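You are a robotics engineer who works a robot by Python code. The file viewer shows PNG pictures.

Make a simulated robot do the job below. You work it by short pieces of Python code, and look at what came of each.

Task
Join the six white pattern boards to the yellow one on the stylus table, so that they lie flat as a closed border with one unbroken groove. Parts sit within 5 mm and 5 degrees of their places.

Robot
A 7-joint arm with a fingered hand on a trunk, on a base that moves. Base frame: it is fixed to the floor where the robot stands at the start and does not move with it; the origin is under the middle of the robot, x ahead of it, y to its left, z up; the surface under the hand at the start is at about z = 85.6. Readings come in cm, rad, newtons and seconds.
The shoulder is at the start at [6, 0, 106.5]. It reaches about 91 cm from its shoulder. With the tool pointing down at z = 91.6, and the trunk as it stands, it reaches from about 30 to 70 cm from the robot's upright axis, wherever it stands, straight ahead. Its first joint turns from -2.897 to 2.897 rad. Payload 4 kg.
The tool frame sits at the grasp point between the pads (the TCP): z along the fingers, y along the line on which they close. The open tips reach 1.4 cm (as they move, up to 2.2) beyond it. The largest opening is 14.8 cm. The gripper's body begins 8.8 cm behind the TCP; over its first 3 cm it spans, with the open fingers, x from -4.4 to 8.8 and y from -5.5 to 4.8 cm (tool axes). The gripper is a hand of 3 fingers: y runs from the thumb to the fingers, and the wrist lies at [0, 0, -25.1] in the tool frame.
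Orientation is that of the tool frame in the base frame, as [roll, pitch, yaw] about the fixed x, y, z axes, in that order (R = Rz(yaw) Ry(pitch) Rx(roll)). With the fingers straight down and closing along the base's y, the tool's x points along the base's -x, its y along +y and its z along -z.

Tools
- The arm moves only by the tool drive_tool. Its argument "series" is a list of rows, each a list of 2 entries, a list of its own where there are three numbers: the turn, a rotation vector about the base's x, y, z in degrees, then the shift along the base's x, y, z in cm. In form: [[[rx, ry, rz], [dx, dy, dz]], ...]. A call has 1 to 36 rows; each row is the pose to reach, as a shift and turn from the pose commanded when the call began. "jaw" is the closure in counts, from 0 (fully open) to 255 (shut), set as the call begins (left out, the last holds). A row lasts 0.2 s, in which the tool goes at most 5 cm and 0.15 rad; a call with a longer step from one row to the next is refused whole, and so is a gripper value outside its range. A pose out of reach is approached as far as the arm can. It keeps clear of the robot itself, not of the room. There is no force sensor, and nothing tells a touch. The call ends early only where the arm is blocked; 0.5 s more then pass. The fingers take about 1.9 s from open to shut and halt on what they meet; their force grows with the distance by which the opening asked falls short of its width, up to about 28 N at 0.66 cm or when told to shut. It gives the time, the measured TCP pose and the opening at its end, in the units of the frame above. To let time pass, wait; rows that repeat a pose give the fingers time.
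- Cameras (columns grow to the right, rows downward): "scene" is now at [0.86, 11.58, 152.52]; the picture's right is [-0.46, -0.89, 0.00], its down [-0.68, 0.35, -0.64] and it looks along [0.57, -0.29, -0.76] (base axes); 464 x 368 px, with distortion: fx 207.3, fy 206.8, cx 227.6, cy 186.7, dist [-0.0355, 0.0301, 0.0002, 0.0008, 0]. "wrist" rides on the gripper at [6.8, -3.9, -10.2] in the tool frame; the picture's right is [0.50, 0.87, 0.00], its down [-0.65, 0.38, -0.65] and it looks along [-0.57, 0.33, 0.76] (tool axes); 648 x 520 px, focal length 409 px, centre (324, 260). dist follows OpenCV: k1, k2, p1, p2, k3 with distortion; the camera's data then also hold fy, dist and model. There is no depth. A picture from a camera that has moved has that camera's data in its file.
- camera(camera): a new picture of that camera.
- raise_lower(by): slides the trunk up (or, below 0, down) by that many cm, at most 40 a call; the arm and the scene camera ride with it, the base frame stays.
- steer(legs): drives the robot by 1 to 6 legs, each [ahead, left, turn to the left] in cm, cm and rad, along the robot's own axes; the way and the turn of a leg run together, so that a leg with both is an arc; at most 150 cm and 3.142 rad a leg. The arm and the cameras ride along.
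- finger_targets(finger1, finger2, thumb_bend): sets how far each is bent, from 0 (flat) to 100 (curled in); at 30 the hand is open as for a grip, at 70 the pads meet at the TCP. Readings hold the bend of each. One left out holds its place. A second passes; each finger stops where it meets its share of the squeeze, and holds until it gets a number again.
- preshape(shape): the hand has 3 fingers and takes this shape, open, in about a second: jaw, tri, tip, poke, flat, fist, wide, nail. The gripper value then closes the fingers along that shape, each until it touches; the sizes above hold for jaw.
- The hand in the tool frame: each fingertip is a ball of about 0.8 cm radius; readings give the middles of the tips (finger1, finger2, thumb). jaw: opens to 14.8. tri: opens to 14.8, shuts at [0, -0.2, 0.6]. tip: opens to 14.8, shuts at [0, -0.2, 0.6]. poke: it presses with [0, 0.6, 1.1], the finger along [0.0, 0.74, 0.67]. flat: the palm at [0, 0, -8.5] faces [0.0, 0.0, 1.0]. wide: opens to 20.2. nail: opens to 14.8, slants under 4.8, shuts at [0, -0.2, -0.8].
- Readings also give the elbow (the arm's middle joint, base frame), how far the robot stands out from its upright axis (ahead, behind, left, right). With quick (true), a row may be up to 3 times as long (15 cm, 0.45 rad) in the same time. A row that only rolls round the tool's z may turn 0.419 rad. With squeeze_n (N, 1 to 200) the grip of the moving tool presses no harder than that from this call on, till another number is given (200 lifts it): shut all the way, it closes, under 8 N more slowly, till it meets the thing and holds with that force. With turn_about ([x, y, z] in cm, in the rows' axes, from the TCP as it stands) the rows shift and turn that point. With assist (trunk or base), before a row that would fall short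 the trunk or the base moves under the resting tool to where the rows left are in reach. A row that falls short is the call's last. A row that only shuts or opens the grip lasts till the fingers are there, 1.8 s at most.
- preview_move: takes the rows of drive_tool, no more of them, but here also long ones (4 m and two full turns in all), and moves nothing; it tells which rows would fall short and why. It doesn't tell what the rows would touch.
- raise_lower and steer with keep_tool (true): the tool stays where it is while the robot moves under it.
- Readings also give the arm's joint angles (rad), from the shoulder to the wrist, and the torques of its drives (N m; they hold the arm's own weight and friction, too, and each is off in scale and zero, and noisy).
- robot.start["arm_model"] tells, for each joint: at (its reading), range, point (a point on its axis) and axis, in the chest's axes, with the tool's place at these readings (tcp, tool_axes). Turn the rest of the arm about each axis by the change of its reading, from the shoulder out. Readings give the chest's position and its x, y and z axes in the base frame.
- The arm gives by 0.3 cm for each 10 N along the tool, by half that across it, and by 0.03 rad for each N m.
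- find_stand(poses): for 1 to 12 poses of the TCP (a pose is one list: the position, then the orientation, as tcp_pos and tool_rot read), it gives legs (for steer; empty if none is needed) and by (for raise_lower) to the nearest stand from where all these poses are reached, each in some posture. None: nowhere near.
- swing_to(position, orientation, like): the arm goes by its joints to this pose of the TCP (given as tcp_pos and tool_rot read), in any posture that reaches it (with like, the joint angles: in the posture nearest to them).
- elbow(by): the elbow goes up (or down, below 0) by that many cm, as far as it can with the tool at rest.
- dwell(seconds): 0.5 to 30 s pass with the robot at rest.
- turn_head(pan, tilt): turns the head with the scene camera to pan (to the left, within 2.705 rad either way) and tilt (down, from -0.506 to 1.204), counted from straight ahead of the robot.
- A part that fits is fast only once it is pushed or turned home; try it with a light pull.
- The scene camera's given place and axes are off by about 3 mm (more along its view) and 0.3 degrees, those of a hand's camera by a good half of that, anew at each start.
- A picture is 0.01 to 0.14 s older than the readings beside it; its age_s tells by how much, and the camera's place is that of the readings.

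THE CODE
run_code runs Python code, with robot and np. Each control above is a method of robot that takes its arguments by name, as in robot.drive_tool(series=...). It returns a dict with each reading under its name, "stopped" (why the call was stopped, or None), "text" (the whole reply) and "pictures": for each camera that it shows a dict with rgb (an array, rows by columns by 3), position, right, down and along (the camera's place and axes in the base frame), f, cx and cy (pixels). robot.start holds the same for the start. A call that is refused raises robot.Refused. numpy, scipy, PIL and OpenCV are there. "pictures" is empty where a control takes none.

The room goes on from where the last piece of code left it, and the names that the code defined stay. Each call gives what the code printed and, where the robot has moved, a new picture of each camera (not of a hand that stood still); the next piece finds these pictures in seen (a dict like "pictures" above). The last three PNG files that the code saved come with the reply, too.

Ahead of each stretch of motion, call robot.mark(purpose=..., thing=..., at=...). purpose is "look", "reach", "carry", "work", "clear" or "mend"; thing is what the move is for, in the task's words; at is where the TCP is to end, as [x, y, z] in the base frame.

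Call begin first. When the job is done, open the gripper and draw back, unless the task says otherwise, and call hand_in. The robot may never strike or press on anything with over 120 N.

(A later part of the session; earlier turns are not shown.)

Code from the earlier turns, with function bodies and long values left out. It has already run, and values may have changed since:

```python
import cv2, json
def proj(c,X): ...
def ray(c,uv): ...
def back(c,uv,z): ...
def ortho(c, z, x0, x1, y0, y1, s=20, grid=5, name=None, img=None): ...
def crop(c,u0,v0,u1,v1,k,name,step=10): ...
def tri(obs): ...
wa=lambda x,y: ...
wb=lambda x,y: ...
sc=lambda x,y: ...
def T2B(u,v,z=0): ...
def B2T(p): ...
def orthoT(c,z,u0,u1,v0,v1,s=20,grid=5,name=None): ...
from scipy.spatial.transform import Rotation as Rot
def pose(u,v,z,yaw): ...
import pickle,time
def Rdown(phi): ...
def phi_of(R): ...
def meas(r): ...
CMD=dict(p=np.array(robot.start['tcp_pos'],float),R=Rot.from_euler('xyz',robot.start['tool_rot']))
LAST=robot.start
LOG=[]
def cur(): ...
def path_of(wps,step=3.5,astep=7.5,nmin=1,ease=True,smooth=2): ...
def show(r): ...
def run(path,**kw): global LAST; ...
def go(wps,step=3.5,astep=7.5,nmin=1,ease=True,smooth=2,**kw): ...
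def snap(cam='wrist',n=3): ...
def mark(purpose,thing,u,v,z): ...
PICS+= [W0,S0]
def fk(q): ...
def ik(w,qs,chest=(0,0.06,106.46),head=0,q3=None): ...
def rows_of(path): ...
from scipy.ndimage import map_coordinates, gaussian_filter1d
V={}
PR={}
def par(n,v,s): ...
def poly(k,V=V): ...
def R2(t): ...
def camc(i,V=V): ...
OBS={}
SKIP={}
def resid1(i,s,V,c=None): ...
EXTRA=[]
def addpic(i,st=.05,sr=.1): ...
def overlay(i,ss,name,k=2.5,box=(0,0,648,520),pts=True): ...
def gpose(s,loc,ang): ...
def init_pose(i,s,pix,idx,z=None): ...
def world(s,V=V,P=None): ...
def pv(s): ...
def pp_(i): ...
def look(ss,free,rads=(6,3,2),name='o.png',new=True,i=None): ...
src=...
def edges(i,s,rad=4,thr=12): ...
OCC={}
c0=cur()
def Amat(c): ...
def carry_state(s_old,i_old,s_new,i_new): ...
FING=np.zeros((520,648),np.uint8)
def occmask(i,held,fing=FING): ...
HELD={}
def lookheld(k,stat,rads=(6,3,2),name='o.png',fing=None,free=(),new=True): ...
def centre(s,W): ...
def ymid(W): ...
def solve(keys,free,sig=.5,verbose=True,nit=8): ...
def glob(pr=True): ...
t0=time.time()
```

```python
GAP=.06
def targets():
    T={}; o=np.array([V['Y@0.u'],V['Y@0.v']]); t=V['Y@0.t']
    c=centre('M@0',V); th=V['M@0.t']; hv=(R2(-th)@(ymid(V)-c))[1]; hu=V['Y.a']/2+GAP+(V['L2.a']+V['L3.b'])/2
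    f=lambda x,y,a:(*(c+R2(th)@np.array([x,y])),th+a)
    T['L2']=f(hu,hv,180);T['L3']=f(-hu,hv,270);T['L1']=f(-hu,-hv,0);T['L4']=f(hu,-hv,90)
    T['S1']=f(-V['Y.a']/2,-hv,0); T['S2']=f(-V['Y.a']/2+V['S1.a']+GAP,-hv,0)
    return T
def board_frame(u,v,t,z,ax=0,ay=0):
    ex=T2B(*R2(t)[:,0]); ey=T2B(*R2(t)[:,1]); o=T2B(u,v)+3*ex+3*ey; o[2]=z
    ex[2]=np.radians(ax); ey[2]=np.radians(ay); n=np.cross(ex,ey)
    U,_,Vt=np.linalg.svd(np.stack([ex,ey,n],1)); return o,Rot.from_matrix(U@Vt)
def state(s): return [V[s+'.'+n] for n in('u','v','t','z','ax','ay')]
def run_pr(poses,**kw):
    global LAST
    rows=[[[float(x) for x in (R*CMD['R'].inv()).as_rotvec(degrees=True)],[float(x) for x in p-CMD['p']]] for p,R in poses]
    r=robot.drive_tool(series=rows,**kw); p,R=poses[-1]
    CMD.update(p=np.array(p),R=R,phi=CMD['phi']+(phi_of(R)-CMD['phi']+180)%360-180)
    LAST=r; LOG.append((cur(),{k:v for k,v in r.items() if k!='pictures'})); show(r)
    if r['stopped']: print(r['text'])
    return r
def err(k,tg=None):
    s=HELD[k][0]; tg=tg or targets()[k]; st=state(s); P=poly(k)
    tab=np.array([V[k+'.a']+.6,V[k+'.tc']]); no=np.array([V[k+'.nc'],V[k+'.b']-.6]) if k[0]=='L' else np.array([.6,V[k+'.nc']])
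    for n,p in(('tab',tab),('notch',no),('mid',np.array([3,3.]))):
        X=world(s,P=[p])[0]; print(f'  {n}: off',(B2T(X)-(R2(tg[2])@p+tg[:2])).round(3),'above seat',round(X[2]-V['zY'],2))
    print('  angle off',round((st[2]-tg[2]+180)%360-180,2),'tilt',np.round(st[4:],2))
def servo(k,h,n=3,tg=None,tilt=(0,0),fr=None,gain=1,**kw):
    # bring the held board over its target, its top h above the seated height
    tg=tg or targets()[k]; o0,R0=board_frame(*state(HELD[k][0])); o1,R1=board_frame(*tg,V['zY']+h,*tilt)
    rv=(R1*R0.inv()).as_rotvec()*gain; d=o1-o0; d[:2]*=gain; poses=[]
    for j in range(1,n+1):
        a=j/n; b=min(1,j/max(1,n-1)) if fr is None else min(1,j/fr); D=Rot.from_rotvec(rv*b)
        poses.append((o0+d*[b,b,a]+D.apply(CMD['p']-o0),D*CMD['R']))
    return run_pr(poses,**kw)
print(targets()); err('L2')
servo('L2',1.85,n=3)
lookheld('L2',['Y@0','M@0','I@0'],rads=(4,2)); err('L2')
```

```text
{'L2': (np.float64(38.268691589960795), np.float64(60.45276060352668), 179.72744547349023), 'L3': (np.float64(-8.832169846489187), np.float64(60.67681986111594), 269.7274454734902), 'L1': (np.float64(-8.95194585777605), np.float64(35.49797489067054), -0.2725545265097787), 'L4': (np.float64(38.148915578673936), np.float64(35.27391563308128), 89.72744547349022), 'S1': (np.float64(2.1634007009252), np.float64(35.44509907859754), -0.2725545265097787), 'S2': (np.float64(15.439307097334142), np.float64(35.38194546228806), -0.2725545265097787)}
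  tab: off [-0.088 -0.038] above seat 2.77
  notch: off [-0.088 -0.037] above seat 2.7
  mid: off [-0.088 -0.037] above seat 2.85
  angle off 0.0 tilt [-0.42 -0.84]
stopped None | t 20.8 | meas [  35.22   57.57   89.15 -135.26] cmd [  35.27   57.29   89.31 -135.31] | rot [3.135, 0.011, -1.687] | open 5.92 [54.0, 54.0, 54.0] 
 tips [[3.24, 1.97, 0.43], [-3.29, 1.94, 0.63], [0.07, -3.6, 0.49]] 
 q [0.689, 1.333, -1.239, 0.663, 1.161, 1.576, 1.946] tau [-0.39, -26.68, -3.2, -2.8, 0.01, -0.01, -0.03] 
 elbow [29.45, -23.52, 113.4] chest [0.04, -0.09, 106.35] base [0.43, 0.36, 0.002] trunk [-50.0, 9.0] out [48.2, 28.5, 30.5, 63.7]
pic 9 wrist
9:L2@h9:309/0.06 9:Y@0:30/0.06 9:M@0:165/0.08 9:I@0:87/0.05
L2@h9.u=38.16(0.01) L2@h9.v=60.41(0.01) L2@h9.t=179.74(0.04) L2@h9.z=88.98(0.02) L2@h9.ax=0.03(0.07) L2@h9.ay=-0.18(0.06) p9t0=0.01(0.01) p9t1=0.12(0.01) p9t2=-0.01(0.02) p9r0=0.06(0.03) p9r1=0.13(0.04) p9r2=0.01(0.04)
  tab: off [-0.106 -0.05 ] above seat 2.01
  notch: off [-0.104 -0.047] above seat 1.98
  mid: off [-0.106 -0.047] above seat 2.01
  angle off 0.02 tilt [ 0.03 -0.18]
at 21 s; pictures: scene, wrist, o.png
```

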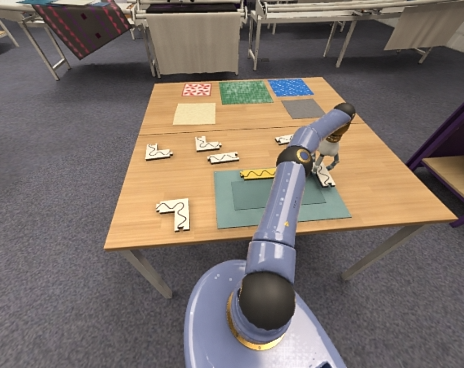

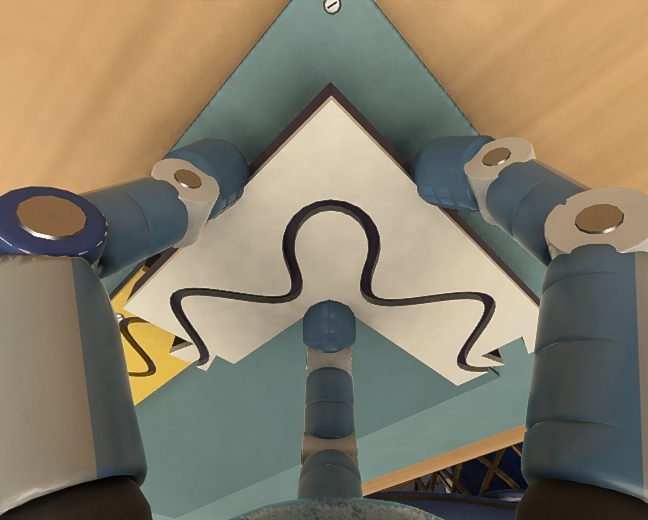

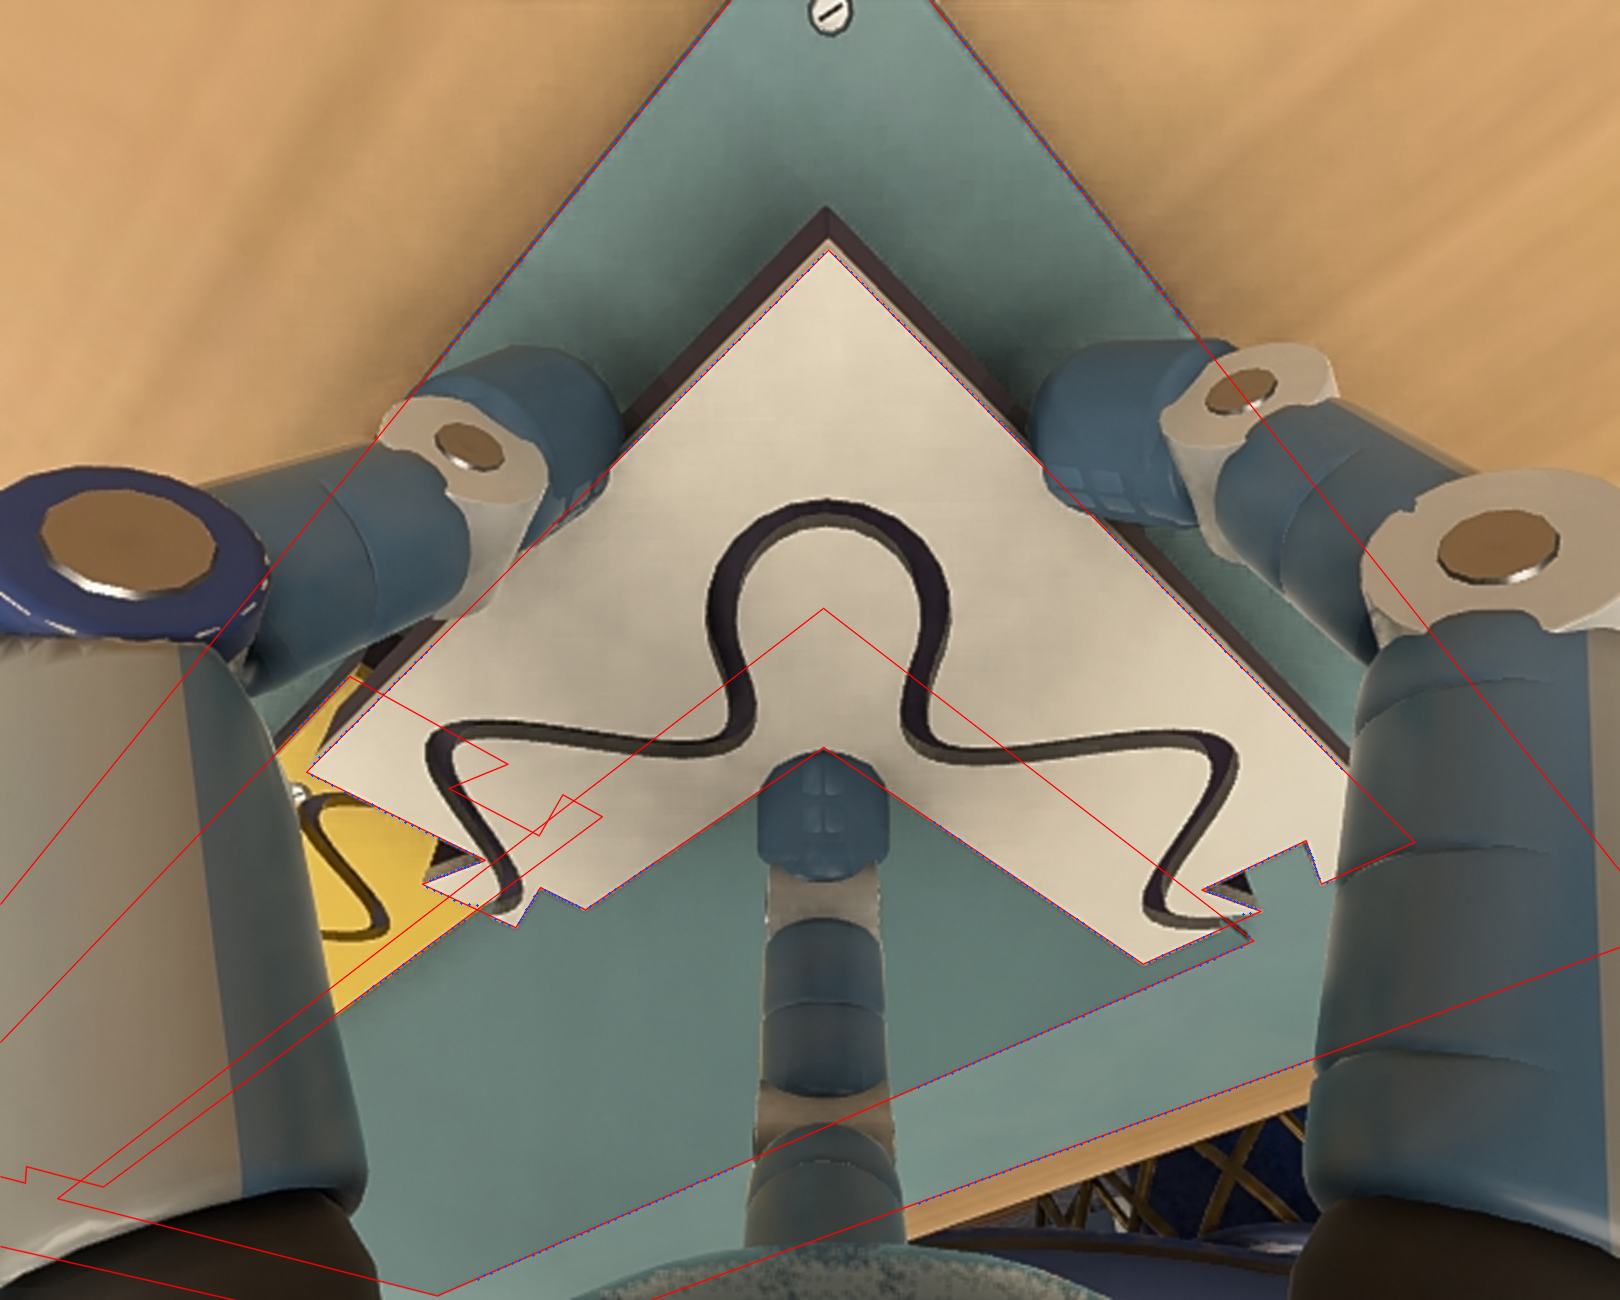

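```python
servo('L2',1.25,n=4,fr=1)
lookheld('L2',['Y@0','M@0','I@0'],rads=(4,2)); err('L2')
```

```text
stopped None | t 22.0 | meas [  35.3    57.42   88.5  -135.2 ] cmd [  35.38   57.34   88.55 -135.32] | rot [3.125, 0.013, -1.686] | open 5.92 [54.0, 54.0, 54.0] 
 tips [[3.24, 1.97, 0.43], [-3.29, 1.94, 0.63], [0.07, -3.6, 0.49]] 
 q [0.695, 1.346, -1.234, 0.651, 1.159, 1.571, 1.953] tau [0.4, -26.21, -3.02, -3.29, 0.0, 0.2, 0.07] 
 elbow [29.61, -23.82, 112.62] chest [0.03, -0.1, 106.35] base [0.43, 0.36, 0.002] trunk [-50.0, 9.0] out [48.2, 28.5, 30.5, 63.8]
pic 10 wrist
10:L2@h10:311/0.06 10:Y@0:25/0.07 10:M@0:164/0.06 10:I@0:83/0.07
L2@h10.u=38.23(0.01) L2@h10.v=60.36(0.00) L2@h10.t=179.71(0.04) L2@h10.z=88.21(0.02) L2@h10.ax=0.08(0.06) L2@h10.ay=0.26(0.06) p10t0=0.06(0.01) p10t1=0.09(0.01) p10t2=0.01(0.02) p10r0=0.05(0.03) p10r1=0.03(0.04) p10r2=-0.01(0.04)
  tab: off [-0.037 -0.092] above seat 1.26
  notch: off [-0.04  -0.095] above seat 1.29
  mid: off [-0.036 -0.095] above seat 1.24
  angle off -0.02 tilt [0.08 0.26]
at 22 s; pictures: scene, wrist, o.png
```

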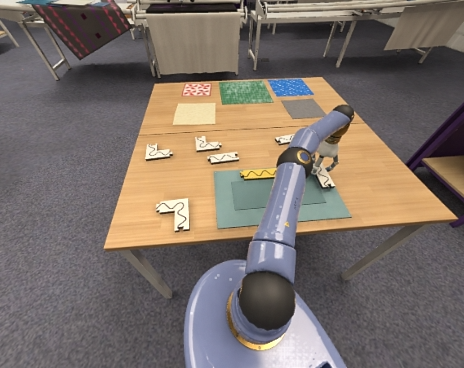

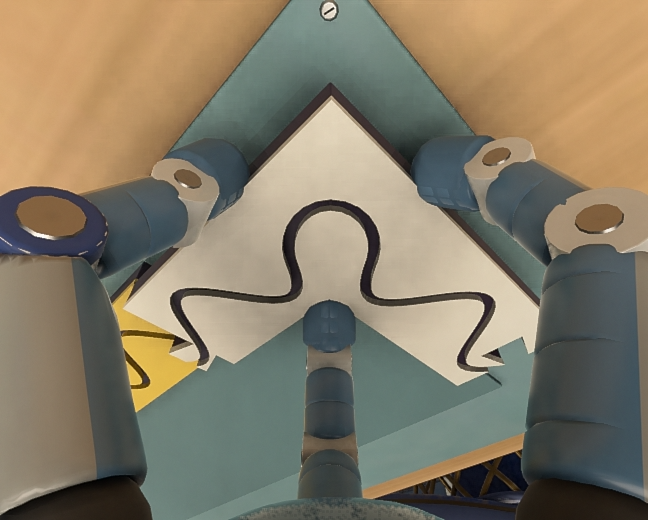

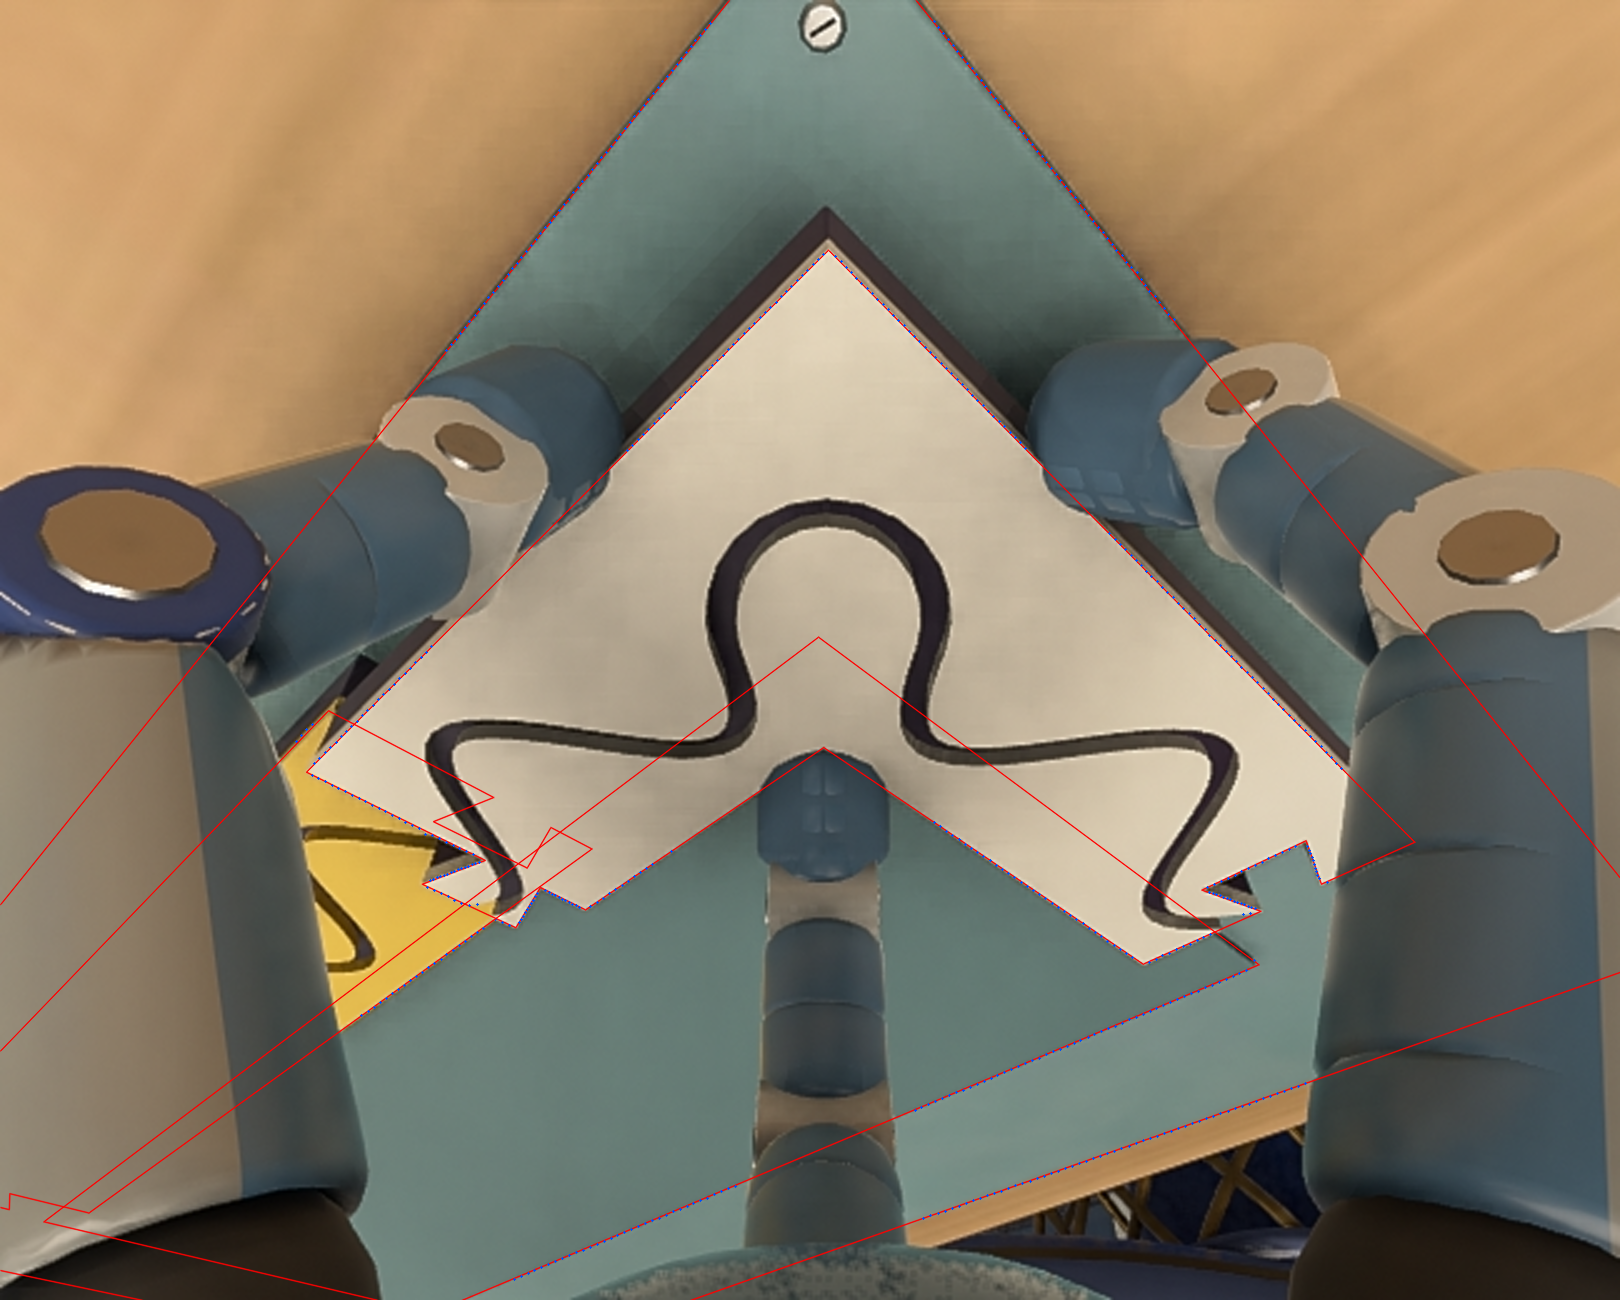

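```python
servo('L2',-.05,n=5,fr=2)
lookheld('L2',['Y@0','M@0','I@0'],rads=(6,3,2)); err('L2')
```

```text
stopped None | t 23.5 | meas [  35.43   57.35   87.24 -135.14] cmd [  35.41   57.44   87.26 -135.3 ] | rot [3.134, 0.011, -1.685] | open 5.95 [55.0, 54.0, 54.0] 
 tips [[3.24, 1.97, 0.43], [-3.32, 1.82, 0.53], [0.0, -3.64, 0.56]] 
 q [0.677, 1.384, -1.299, 0.684, 1.239, 1.56, 1.925] tau [-0.29, -25.38, -3.01, -2.08, -0.07, 0.2, 0.01] 
 elbow [29.46, -23.72, 112.1] chest [-0.04, 0.03, 106.71] base [0.43, 0.36, 0.002] trunk [-50.0, 9.0] out [48.1, 28.5, 30.5, 63.9]
pic 11 wrist
11:L2@h11:312/0.05 11:Y@0:32/0.07 11:M@0:152/0.07 11:I@0:60/0.12
L2@h11.u=38.33(0.00) L2@h11.v=60.39(0.00) L2@h11.t=179.81(0.05) L2@h11.z=87.01(0.02) L2@h11.ax=0.45(0.07) L2@h11.ay=0.47(0.06) p11t0=-0.11(0.01) p11t1=0.11(0.01) p11t2=-0.03(0.02) p11r0=0.03(0.04) p11r1=0.09(0.04) p11r2=-0.04(0.04)
  tab: off [ 0.067 -0.076] above seat 0.11
  notch: off [ 0.08  -0.063] above seat 0.12
  mid: off [ 0.066 -0.064] above seat 0.04
  angle off 0.08 tilt [0.45 0.47]
at 23 s; pictures: scene, wrist, o.png
```

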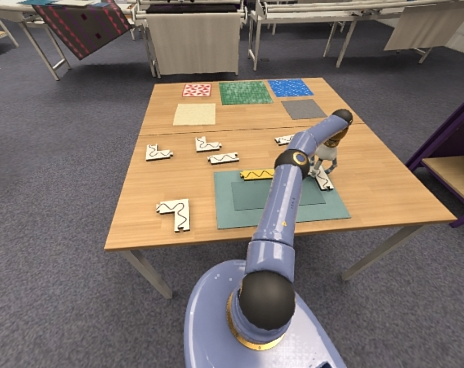

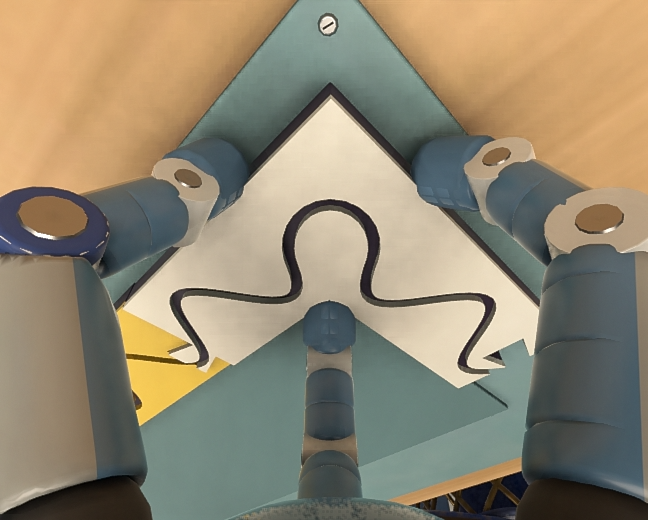

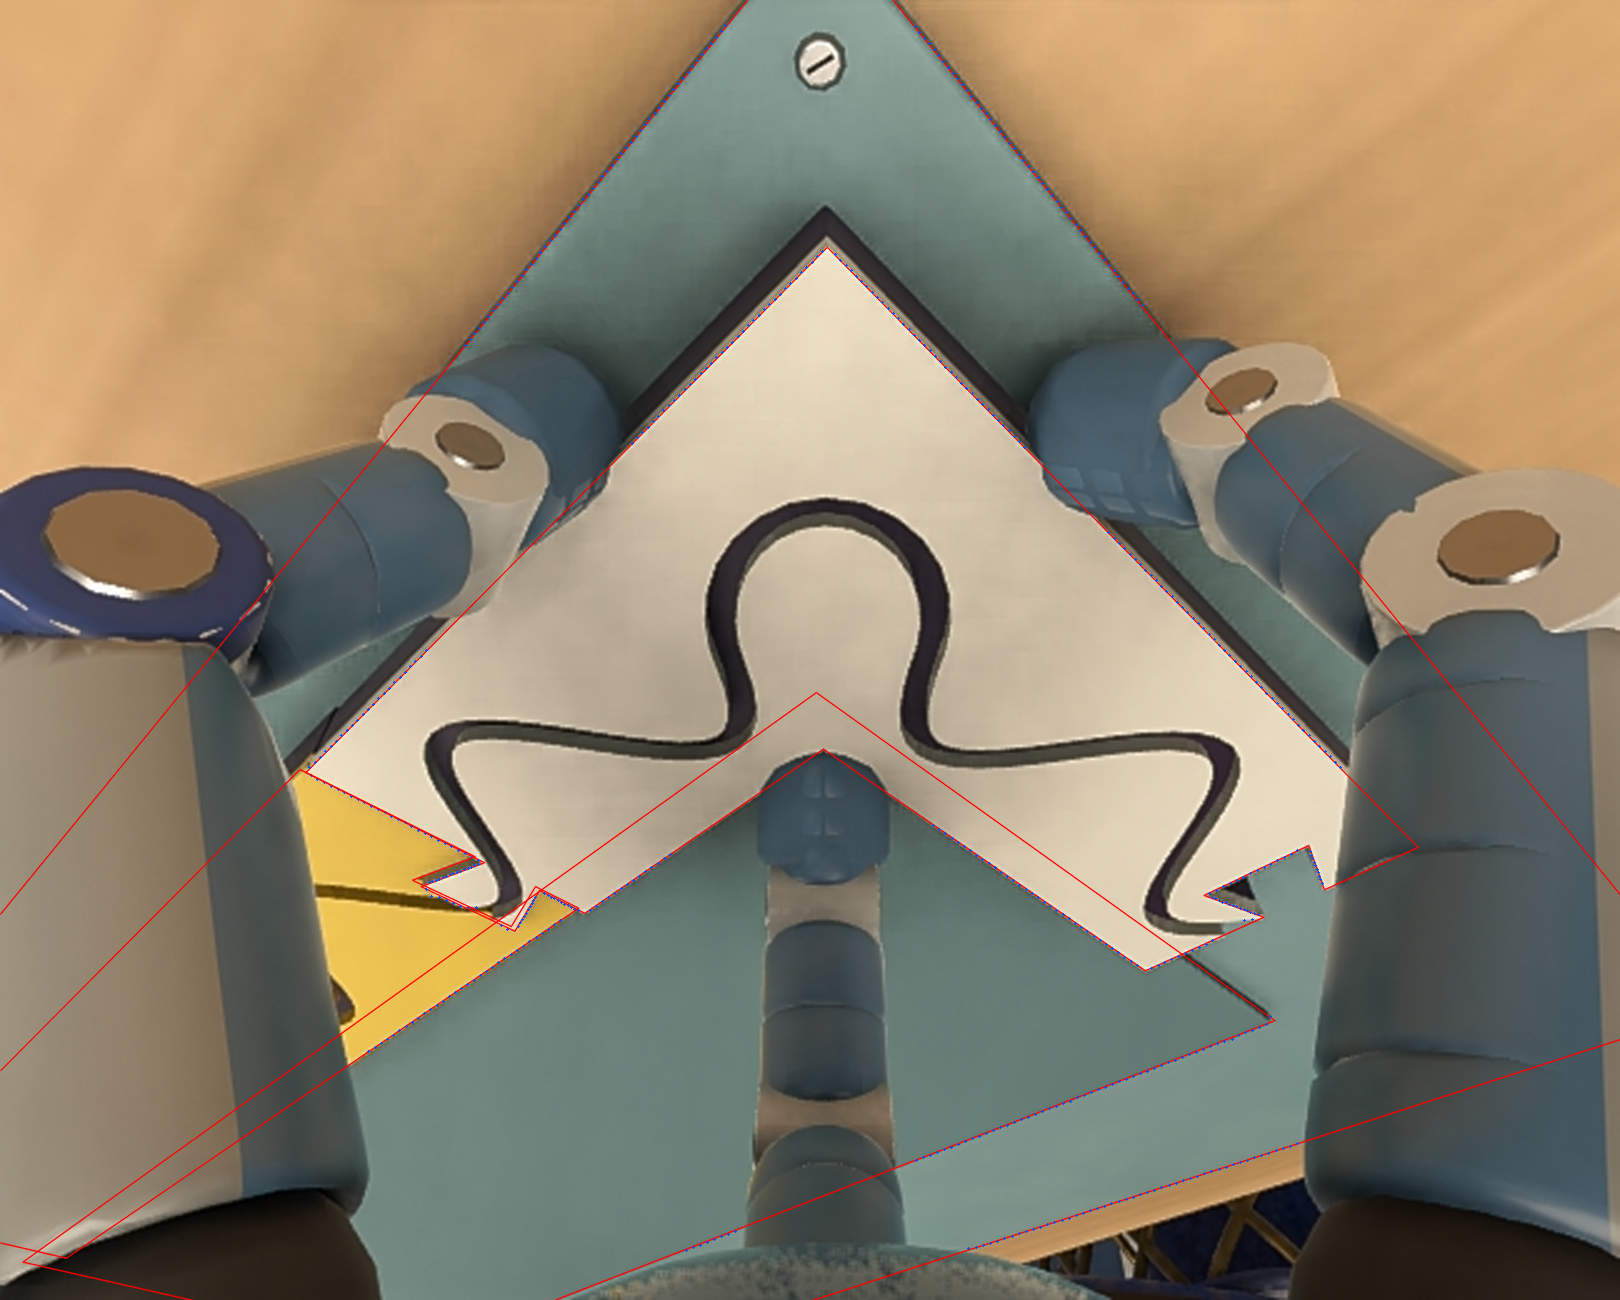

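```python
mark('work','white corner board',35.35,57.45,87.05)
servo('L2',-.17,n=2,gain=.7)
lookheld('L2',['Y@0','M@0','I@0'],rads=(4,2),name=None); err('L2')
crop(PICS[-1],100,270,270,420,8,'a.png')
```

```text
stopped None | t 24.2 | meas [  35.38   57.35   87.21 -135.26] cmd [  35.37   57.48   87.05 -135.36] | rot [3.128, 0.006, -1.687] | open 5.95 [54.0, 54.0, 54.0] 
 tips [[3.24, 1.97, 0.43], [-3.32, 1.82, 0.53], [0.0, -3.64, 0.56]] 
 q [0.672, 1.386, -1.3, 0.688, 1.234, 1.555, 1.927] tau [0.12, -21.69, -2.28, -2.36, 0.01, 0.21, 0.09] 
 elbow [29.91, -23.54, 112.01] chest [-0.06, 0.05, 106.72] base [0.43, 0.36, 0.002] trunk [-50.0, 9.0] out [48.1, 28.5, 30.5, 63.8]
pic 12 wrist
12:L2@h12:309/0.05 12:Y@0:33/0.05 12:M@0:101/0.07 12:I@0:54/0.10
L2@h12.u=38.45(0.10) L2@h12.v=60.40(0.00) L2@h12.t=179.88(0.06) L2@h12.z=87.00(0.02) L2@h12.ax=0.29(0.08) L2@h12.ay=0.97(0.06) p12t0=-0.02(0.04) p12t1=0.01(0.09) p12t2=-0.02(0.02) p12r0=0.04(0.05) p12r1=0.16(0.05) p12r2=-0.03(0.06)
  tab: off [ 0.193 -0.085] above seat 0.08
  notch: off [ 0.219 -0.059] above seat 0.2
  mid: off [ 0.191 -0.061] above seat 0.03
  angle off 0.16 tilt [0.29 0.97]
at 24 s; pictures: scene, wrist, a.png
```

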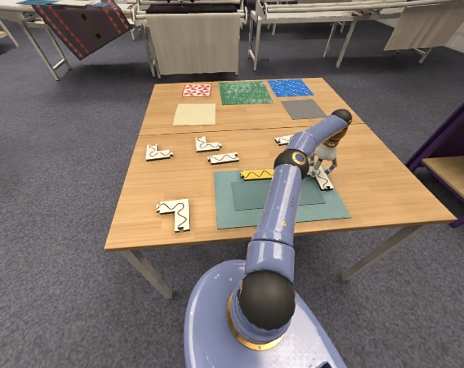

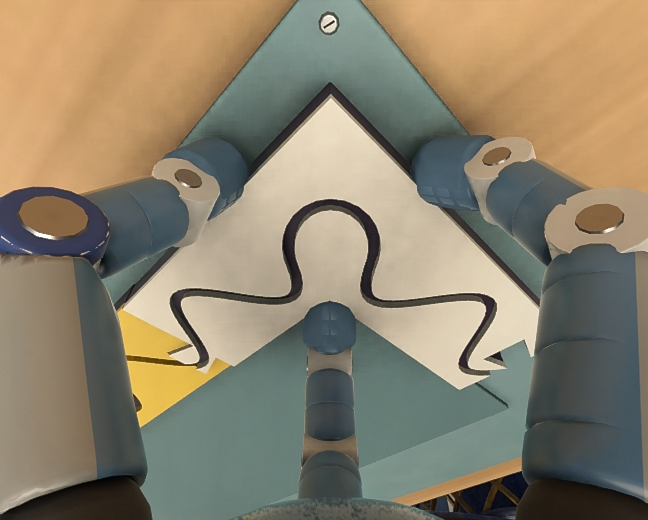

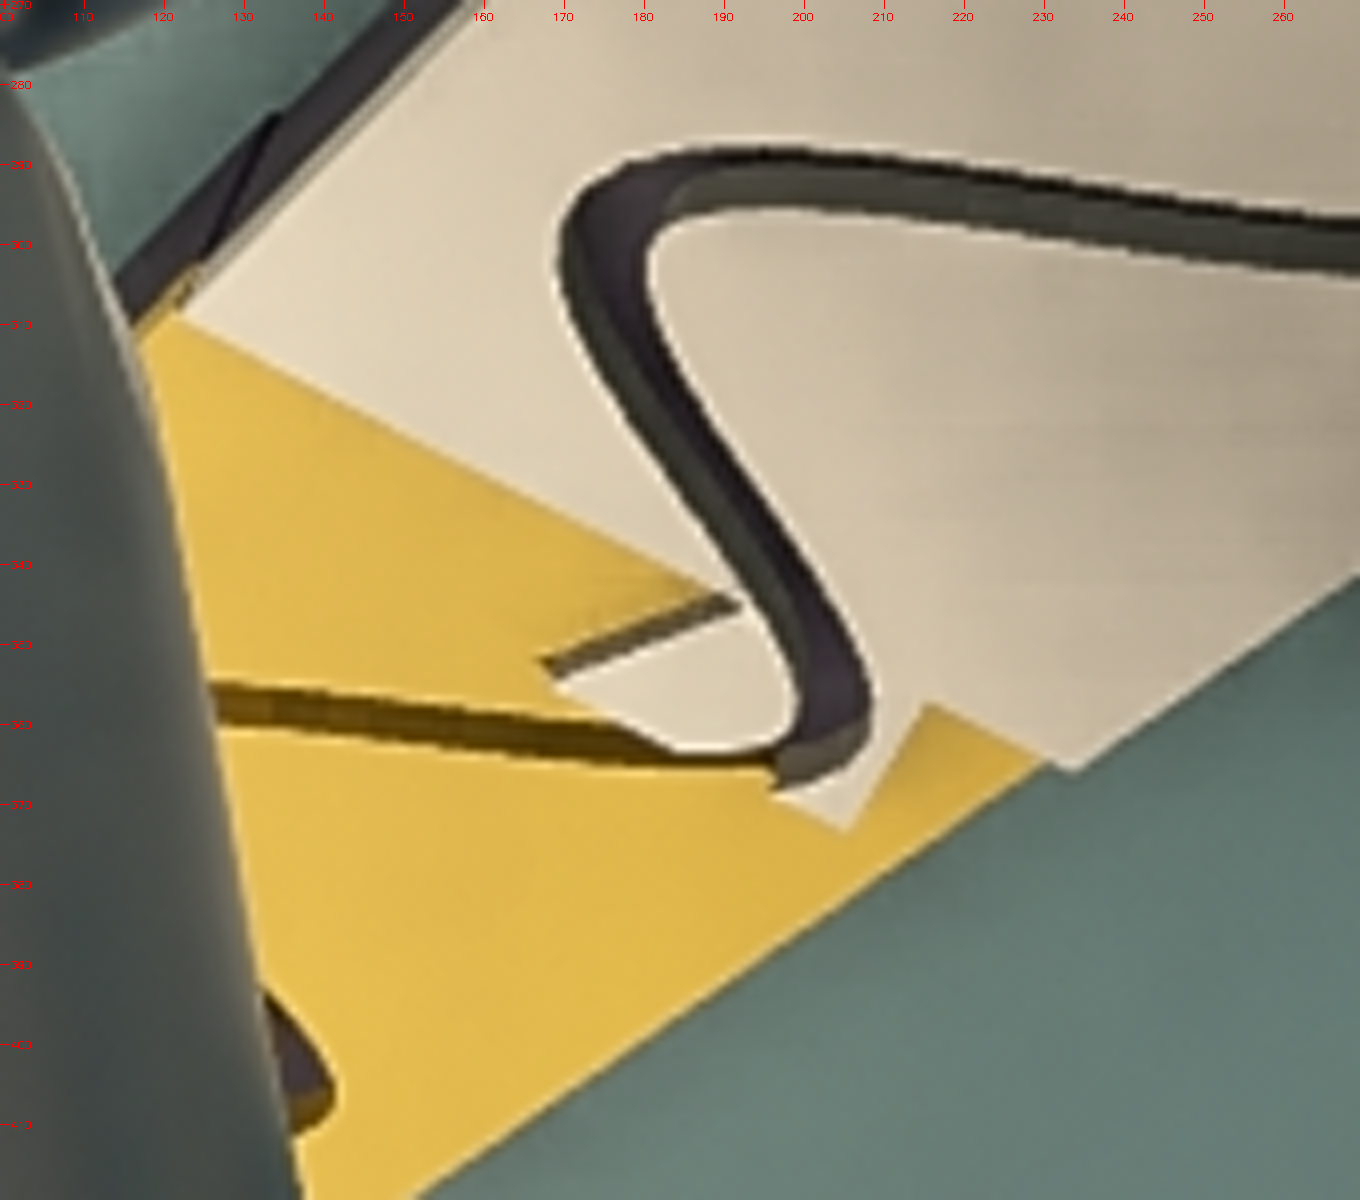

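```python
lookheld('L2',['Y@0','M@0','I@0'],rads=(8,4,2),new=False); err('L2')
crop(PICS[-1],430,340,540,430,12,'a.png')
c=camc(12)
# inner panel's side as seen at its near right corner
print(B2T(back(c,[(508,407)],V['zI'])),B2T(world('I@0')).round(2))
```

```text
12:L2@h12:309/0.05 12:Y@0:33/0.06 12:M@0:152/0.07 12:I@0:55/0.09
L2@h12.u=38.29(0.00) L2@h12.v=60.40(0.00) L2@h12.t=179.88(0.05) L2@h12.z=86.99(0.02) L2@h12.ax=0.31(0.08) L2@h12.ay=0.97(0.06) p12t0=0.03(0.01) p12t1=0.15(0.01) p12t2=-0.03(0.02) p12r0=0.06(0.05) p12r1=0.15(0.04) p12r2=-0.04(0.04)
  tab: off [ 0.032 -0.083] above seat 0.08
  notch: off [ 0.057 -0.058] above seat 0.19
  mid: off [ 0.031 -0.06 ] above seat 0.03
  angle off 0.15 tilt [0.31 0.97]
[[32.85829992 40.68054529]] [[-3.68 40.72]
 [32.92 40.55]
 [32.99 55.22]
 [-3.61 55.4 ]]
at 24 s; pictures: o.png, a.png
```

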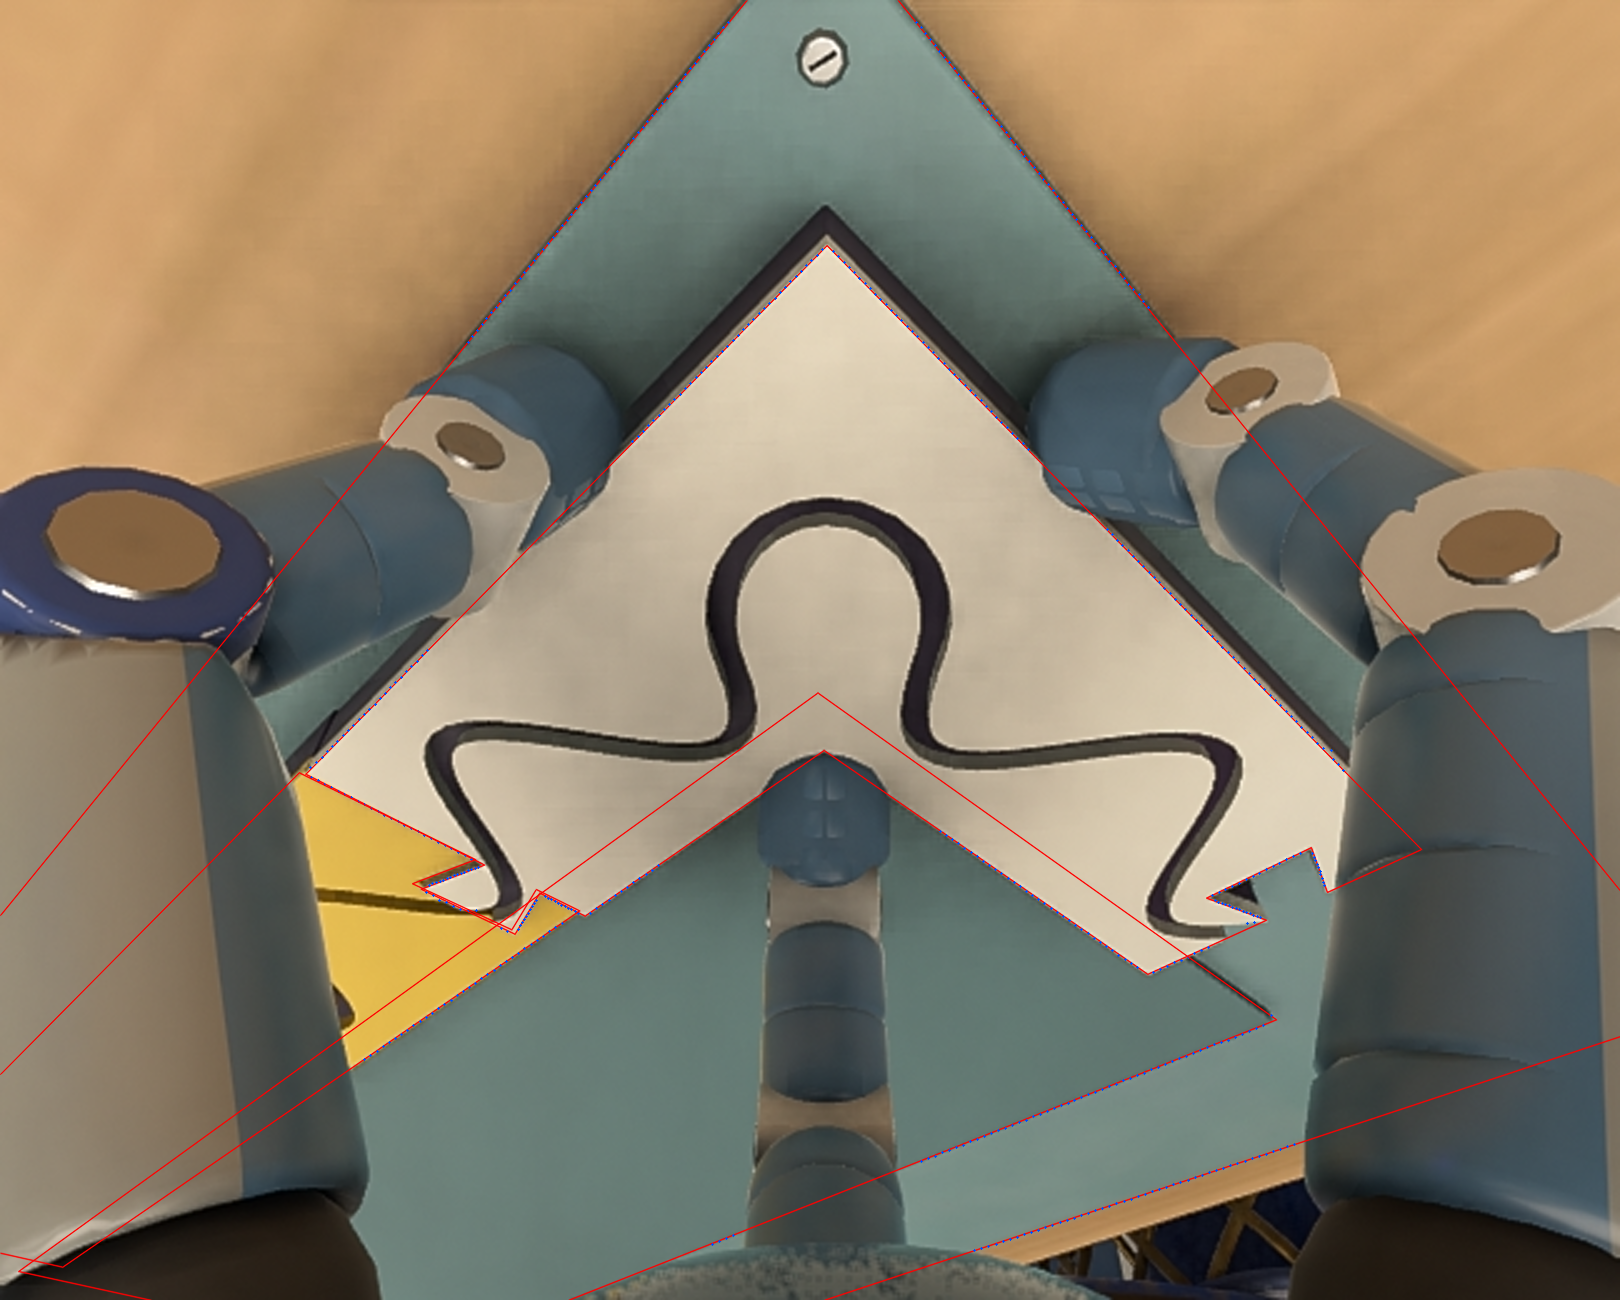

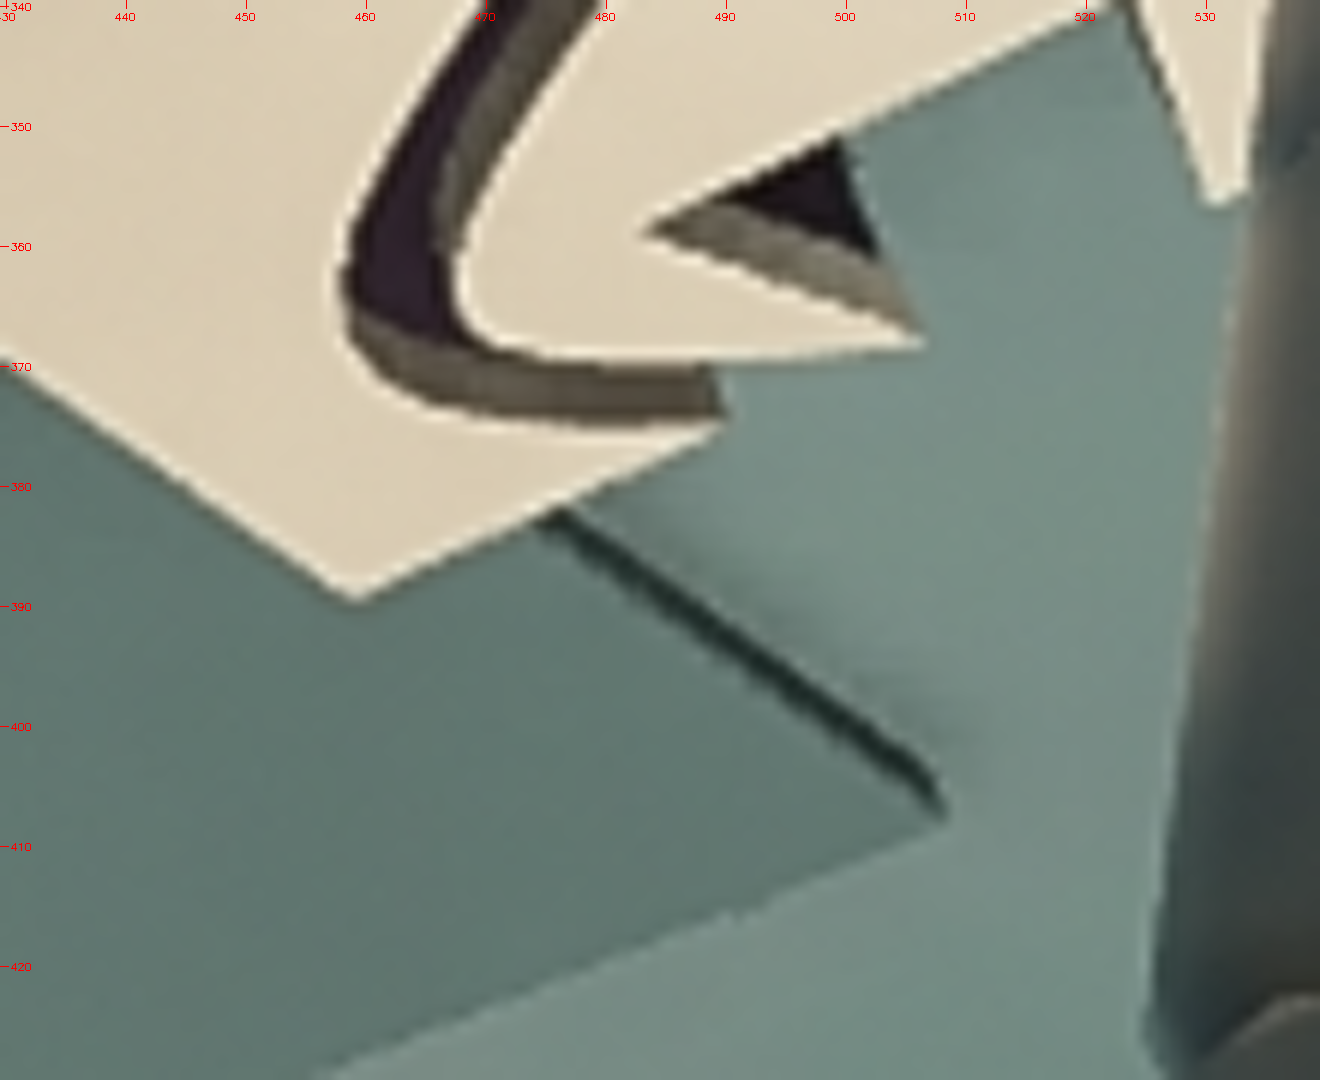

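```python
mark('mend','white corner board',35.35,57.5,87.2)
p=CMD['p']+T2B(0,.04)+[0,0,.45]
run_pr([(p,CMD['R'])]*2)
lookheld('L2',['Y@0','M@0','I@0'],rads=(8,4,2),name=None); err('L2')
crop(PICS[-1],100,270,270,420,8,'a.png')
```

```text
stopped None | t 24.6 | meas [  35.35   57.64   87.42 -135.2 ] cmd [  35.37   57.52   87.5  -135.36] | rot [3.13, 0.005, -1.686] | open 5.95 [54.0, 54.0, 54.0] 
 tips [[3.24, 1.97, 0.43], [-3.27, 1.97, 0.49], [0.0, -3.64, 0.56]] 
 q [0.677, 1.384, -1.299, 0.674, 1.232, 1.559, 1.932] tau [-0.58, -27.87, -3.57, -2.84, 0.2, -0.27, 0.11] 
 elbow [29.4, -23.62, 112.13] chest [-0.05, 0.03, 106.69] base [0.43, 0.36, 0.002] trunk [-50.0, 9.0] out [48.3, 28.5, 30.5, 63.8]
pic 13 wrist
13:L2@h13:310/0.05 13:Y@0:33/0.06 13:M@0:151/0.05 13:I@0:57/0.11
L2@h13.u=38.25(0.00) L2@h13.v=60.60(0.00) L2@h13.t=180.79(0.05) L2@h13.z=87.15(0.02) L2@h13.ax=-0.15(0.08) L2@h13.ay=0.90(0.06) p13t0=0.03(0.01) p13t1=0.11(0.01) p13t2=-0.01(0.02) p13r0=0.08(0.04) p13r1=0.08(0.04) p13r2=0.04(0.05)
  tab: off [ 0.05 -0.07] above seat 0.17
  notch: off [0.224 0.106] above seat 0.35
  mid: off [0.036 0.09 ] above seat 0.19
  angle off 1.06 tilt [-0.15  0.9 ]
at 25 s; pictures: scene, wrist, a.png
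```

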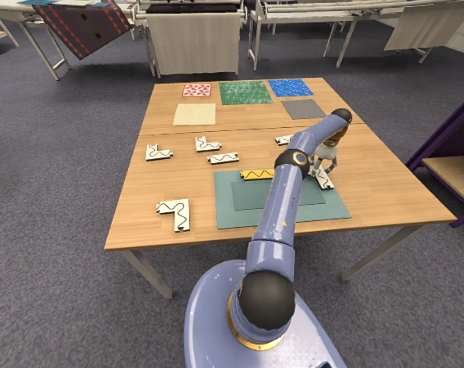

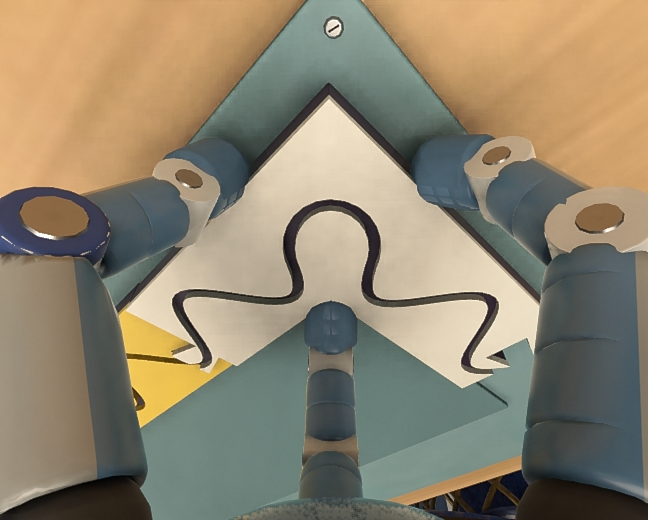

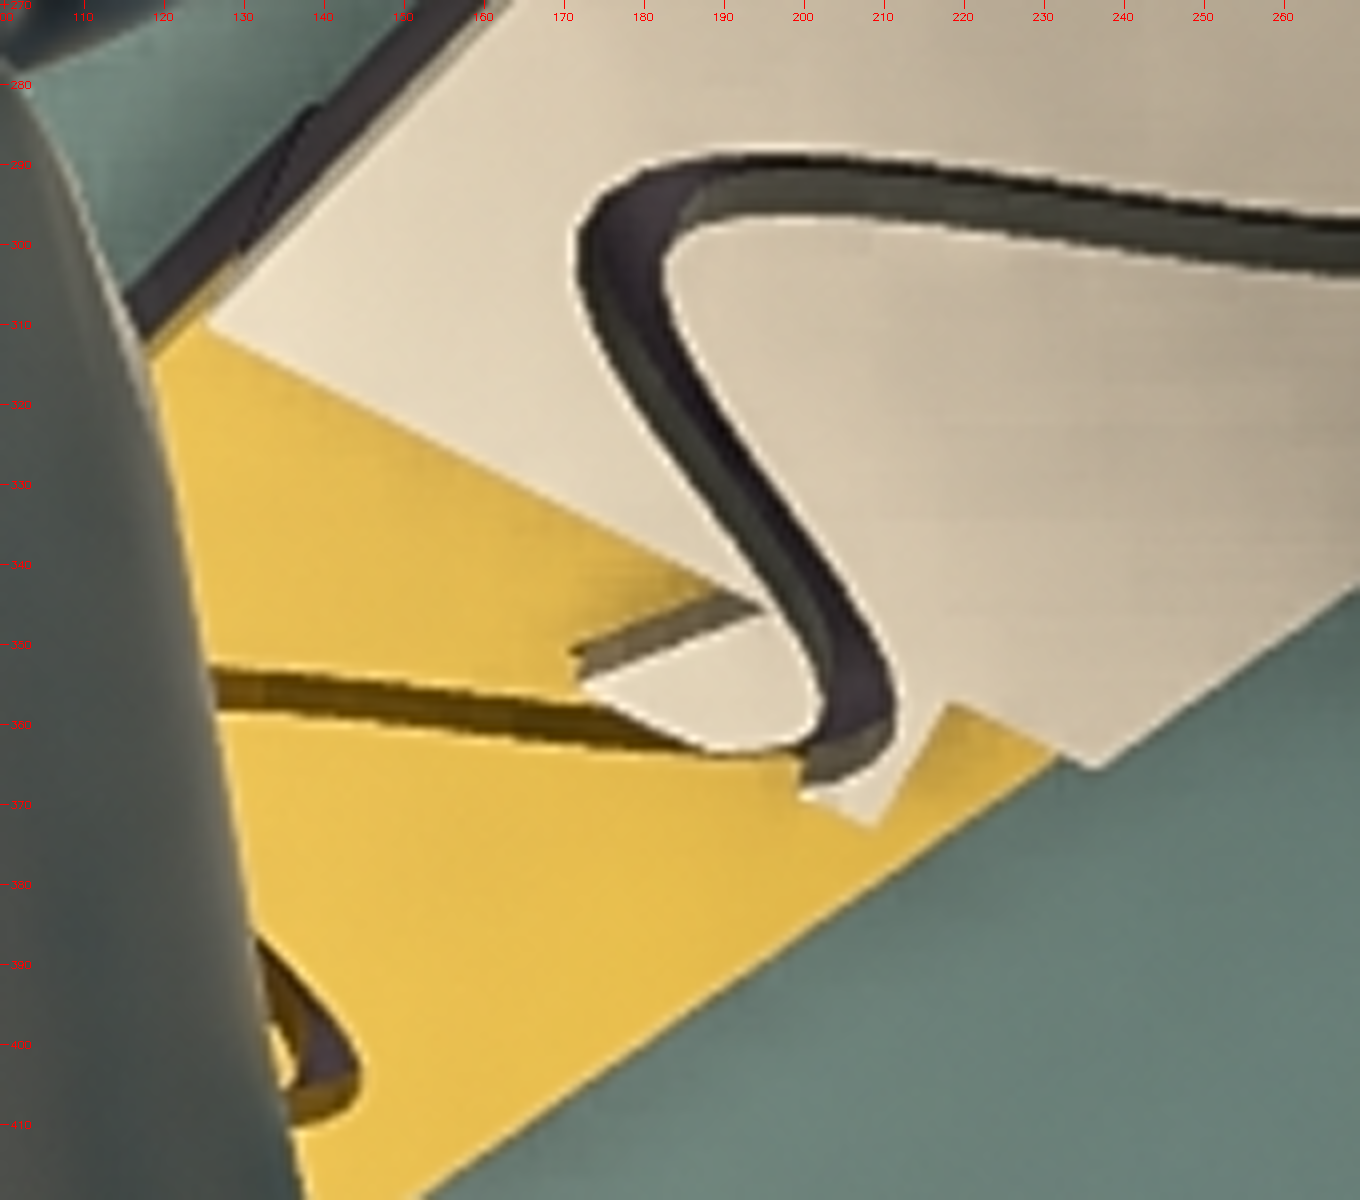

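```python
mark('carry','white corner board',35.3,57.35,87.2)
p=CMD['p']+T2B(-.06,-.19)
run_pr([(p+[0,0,-.05],CMD['R']),(p+[0,0,-.3],CMD['R'])])
lookheld('L2',['Y@0','M@0','I@0'],rads=(8,4,2),name=None); err('L2')
crop(PICS[-1],100,270,270,420,8,'a.png')
```

```text
stopped None | t 25.5 | meas [  35.31   57.39   87.27 -135.26] cmd [  35.31   57.33   87.2  -135.36] | rot [3.13, 0.006, -1.687] | open 5.95 [55.0, 54.0, 54.0] 
 tips [[3.24, 1.97, 0.43], [-3.27, 1.97, 0.49], [0.0, -3.64, 0.56]] 
 q [0.665, 1.381, -1.297, 0.702, 1.23, 1.552, 1.922] tau [-0.49, -23.8, -2.79, -1.72, -0.15, -0.1, -0.02] 
 elbow [30.01, -23.47, 111.92] chest [-0.05, 0.04, 106.72] base [0.43, 0.36, 0.002] trunk [-50.0, 9.0] out [48.1, 28.5, 30.5, 63.7]
pic 14 wrist
14:L2@h14:305/0.06 14:Y@0:33/0.05 14:M@0:152/0.06 14:I@0:56/0.09
L2@h14.u=38.23(0.00) L2@h14.v=60.33(0.00) L2@h14.t=-180.31(0.05) L2@h14.z=87.02(0.02) L2@h14.ax=0.11(0.08) L2@h14.ay=0.69(0.06) p14t0=-0.05(0.01) p14t1=-0.03(0.01) p14t2=-0.04(0.02) p14r0=0.08(0.05) p14r1=0.03(0.04) p14r2=-0.00(0.04)
  tab: off [-0.039 -0.11 ] above seat 0.07
  notch: off [-0.046 -0.116] above seat 0.17
  mid: off [-0.039 -0.116] above seat 0.05
  angle off -0.04 tilt [0.11 0.69]
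at 25 s; pictures: scene, wrist, a.png
```

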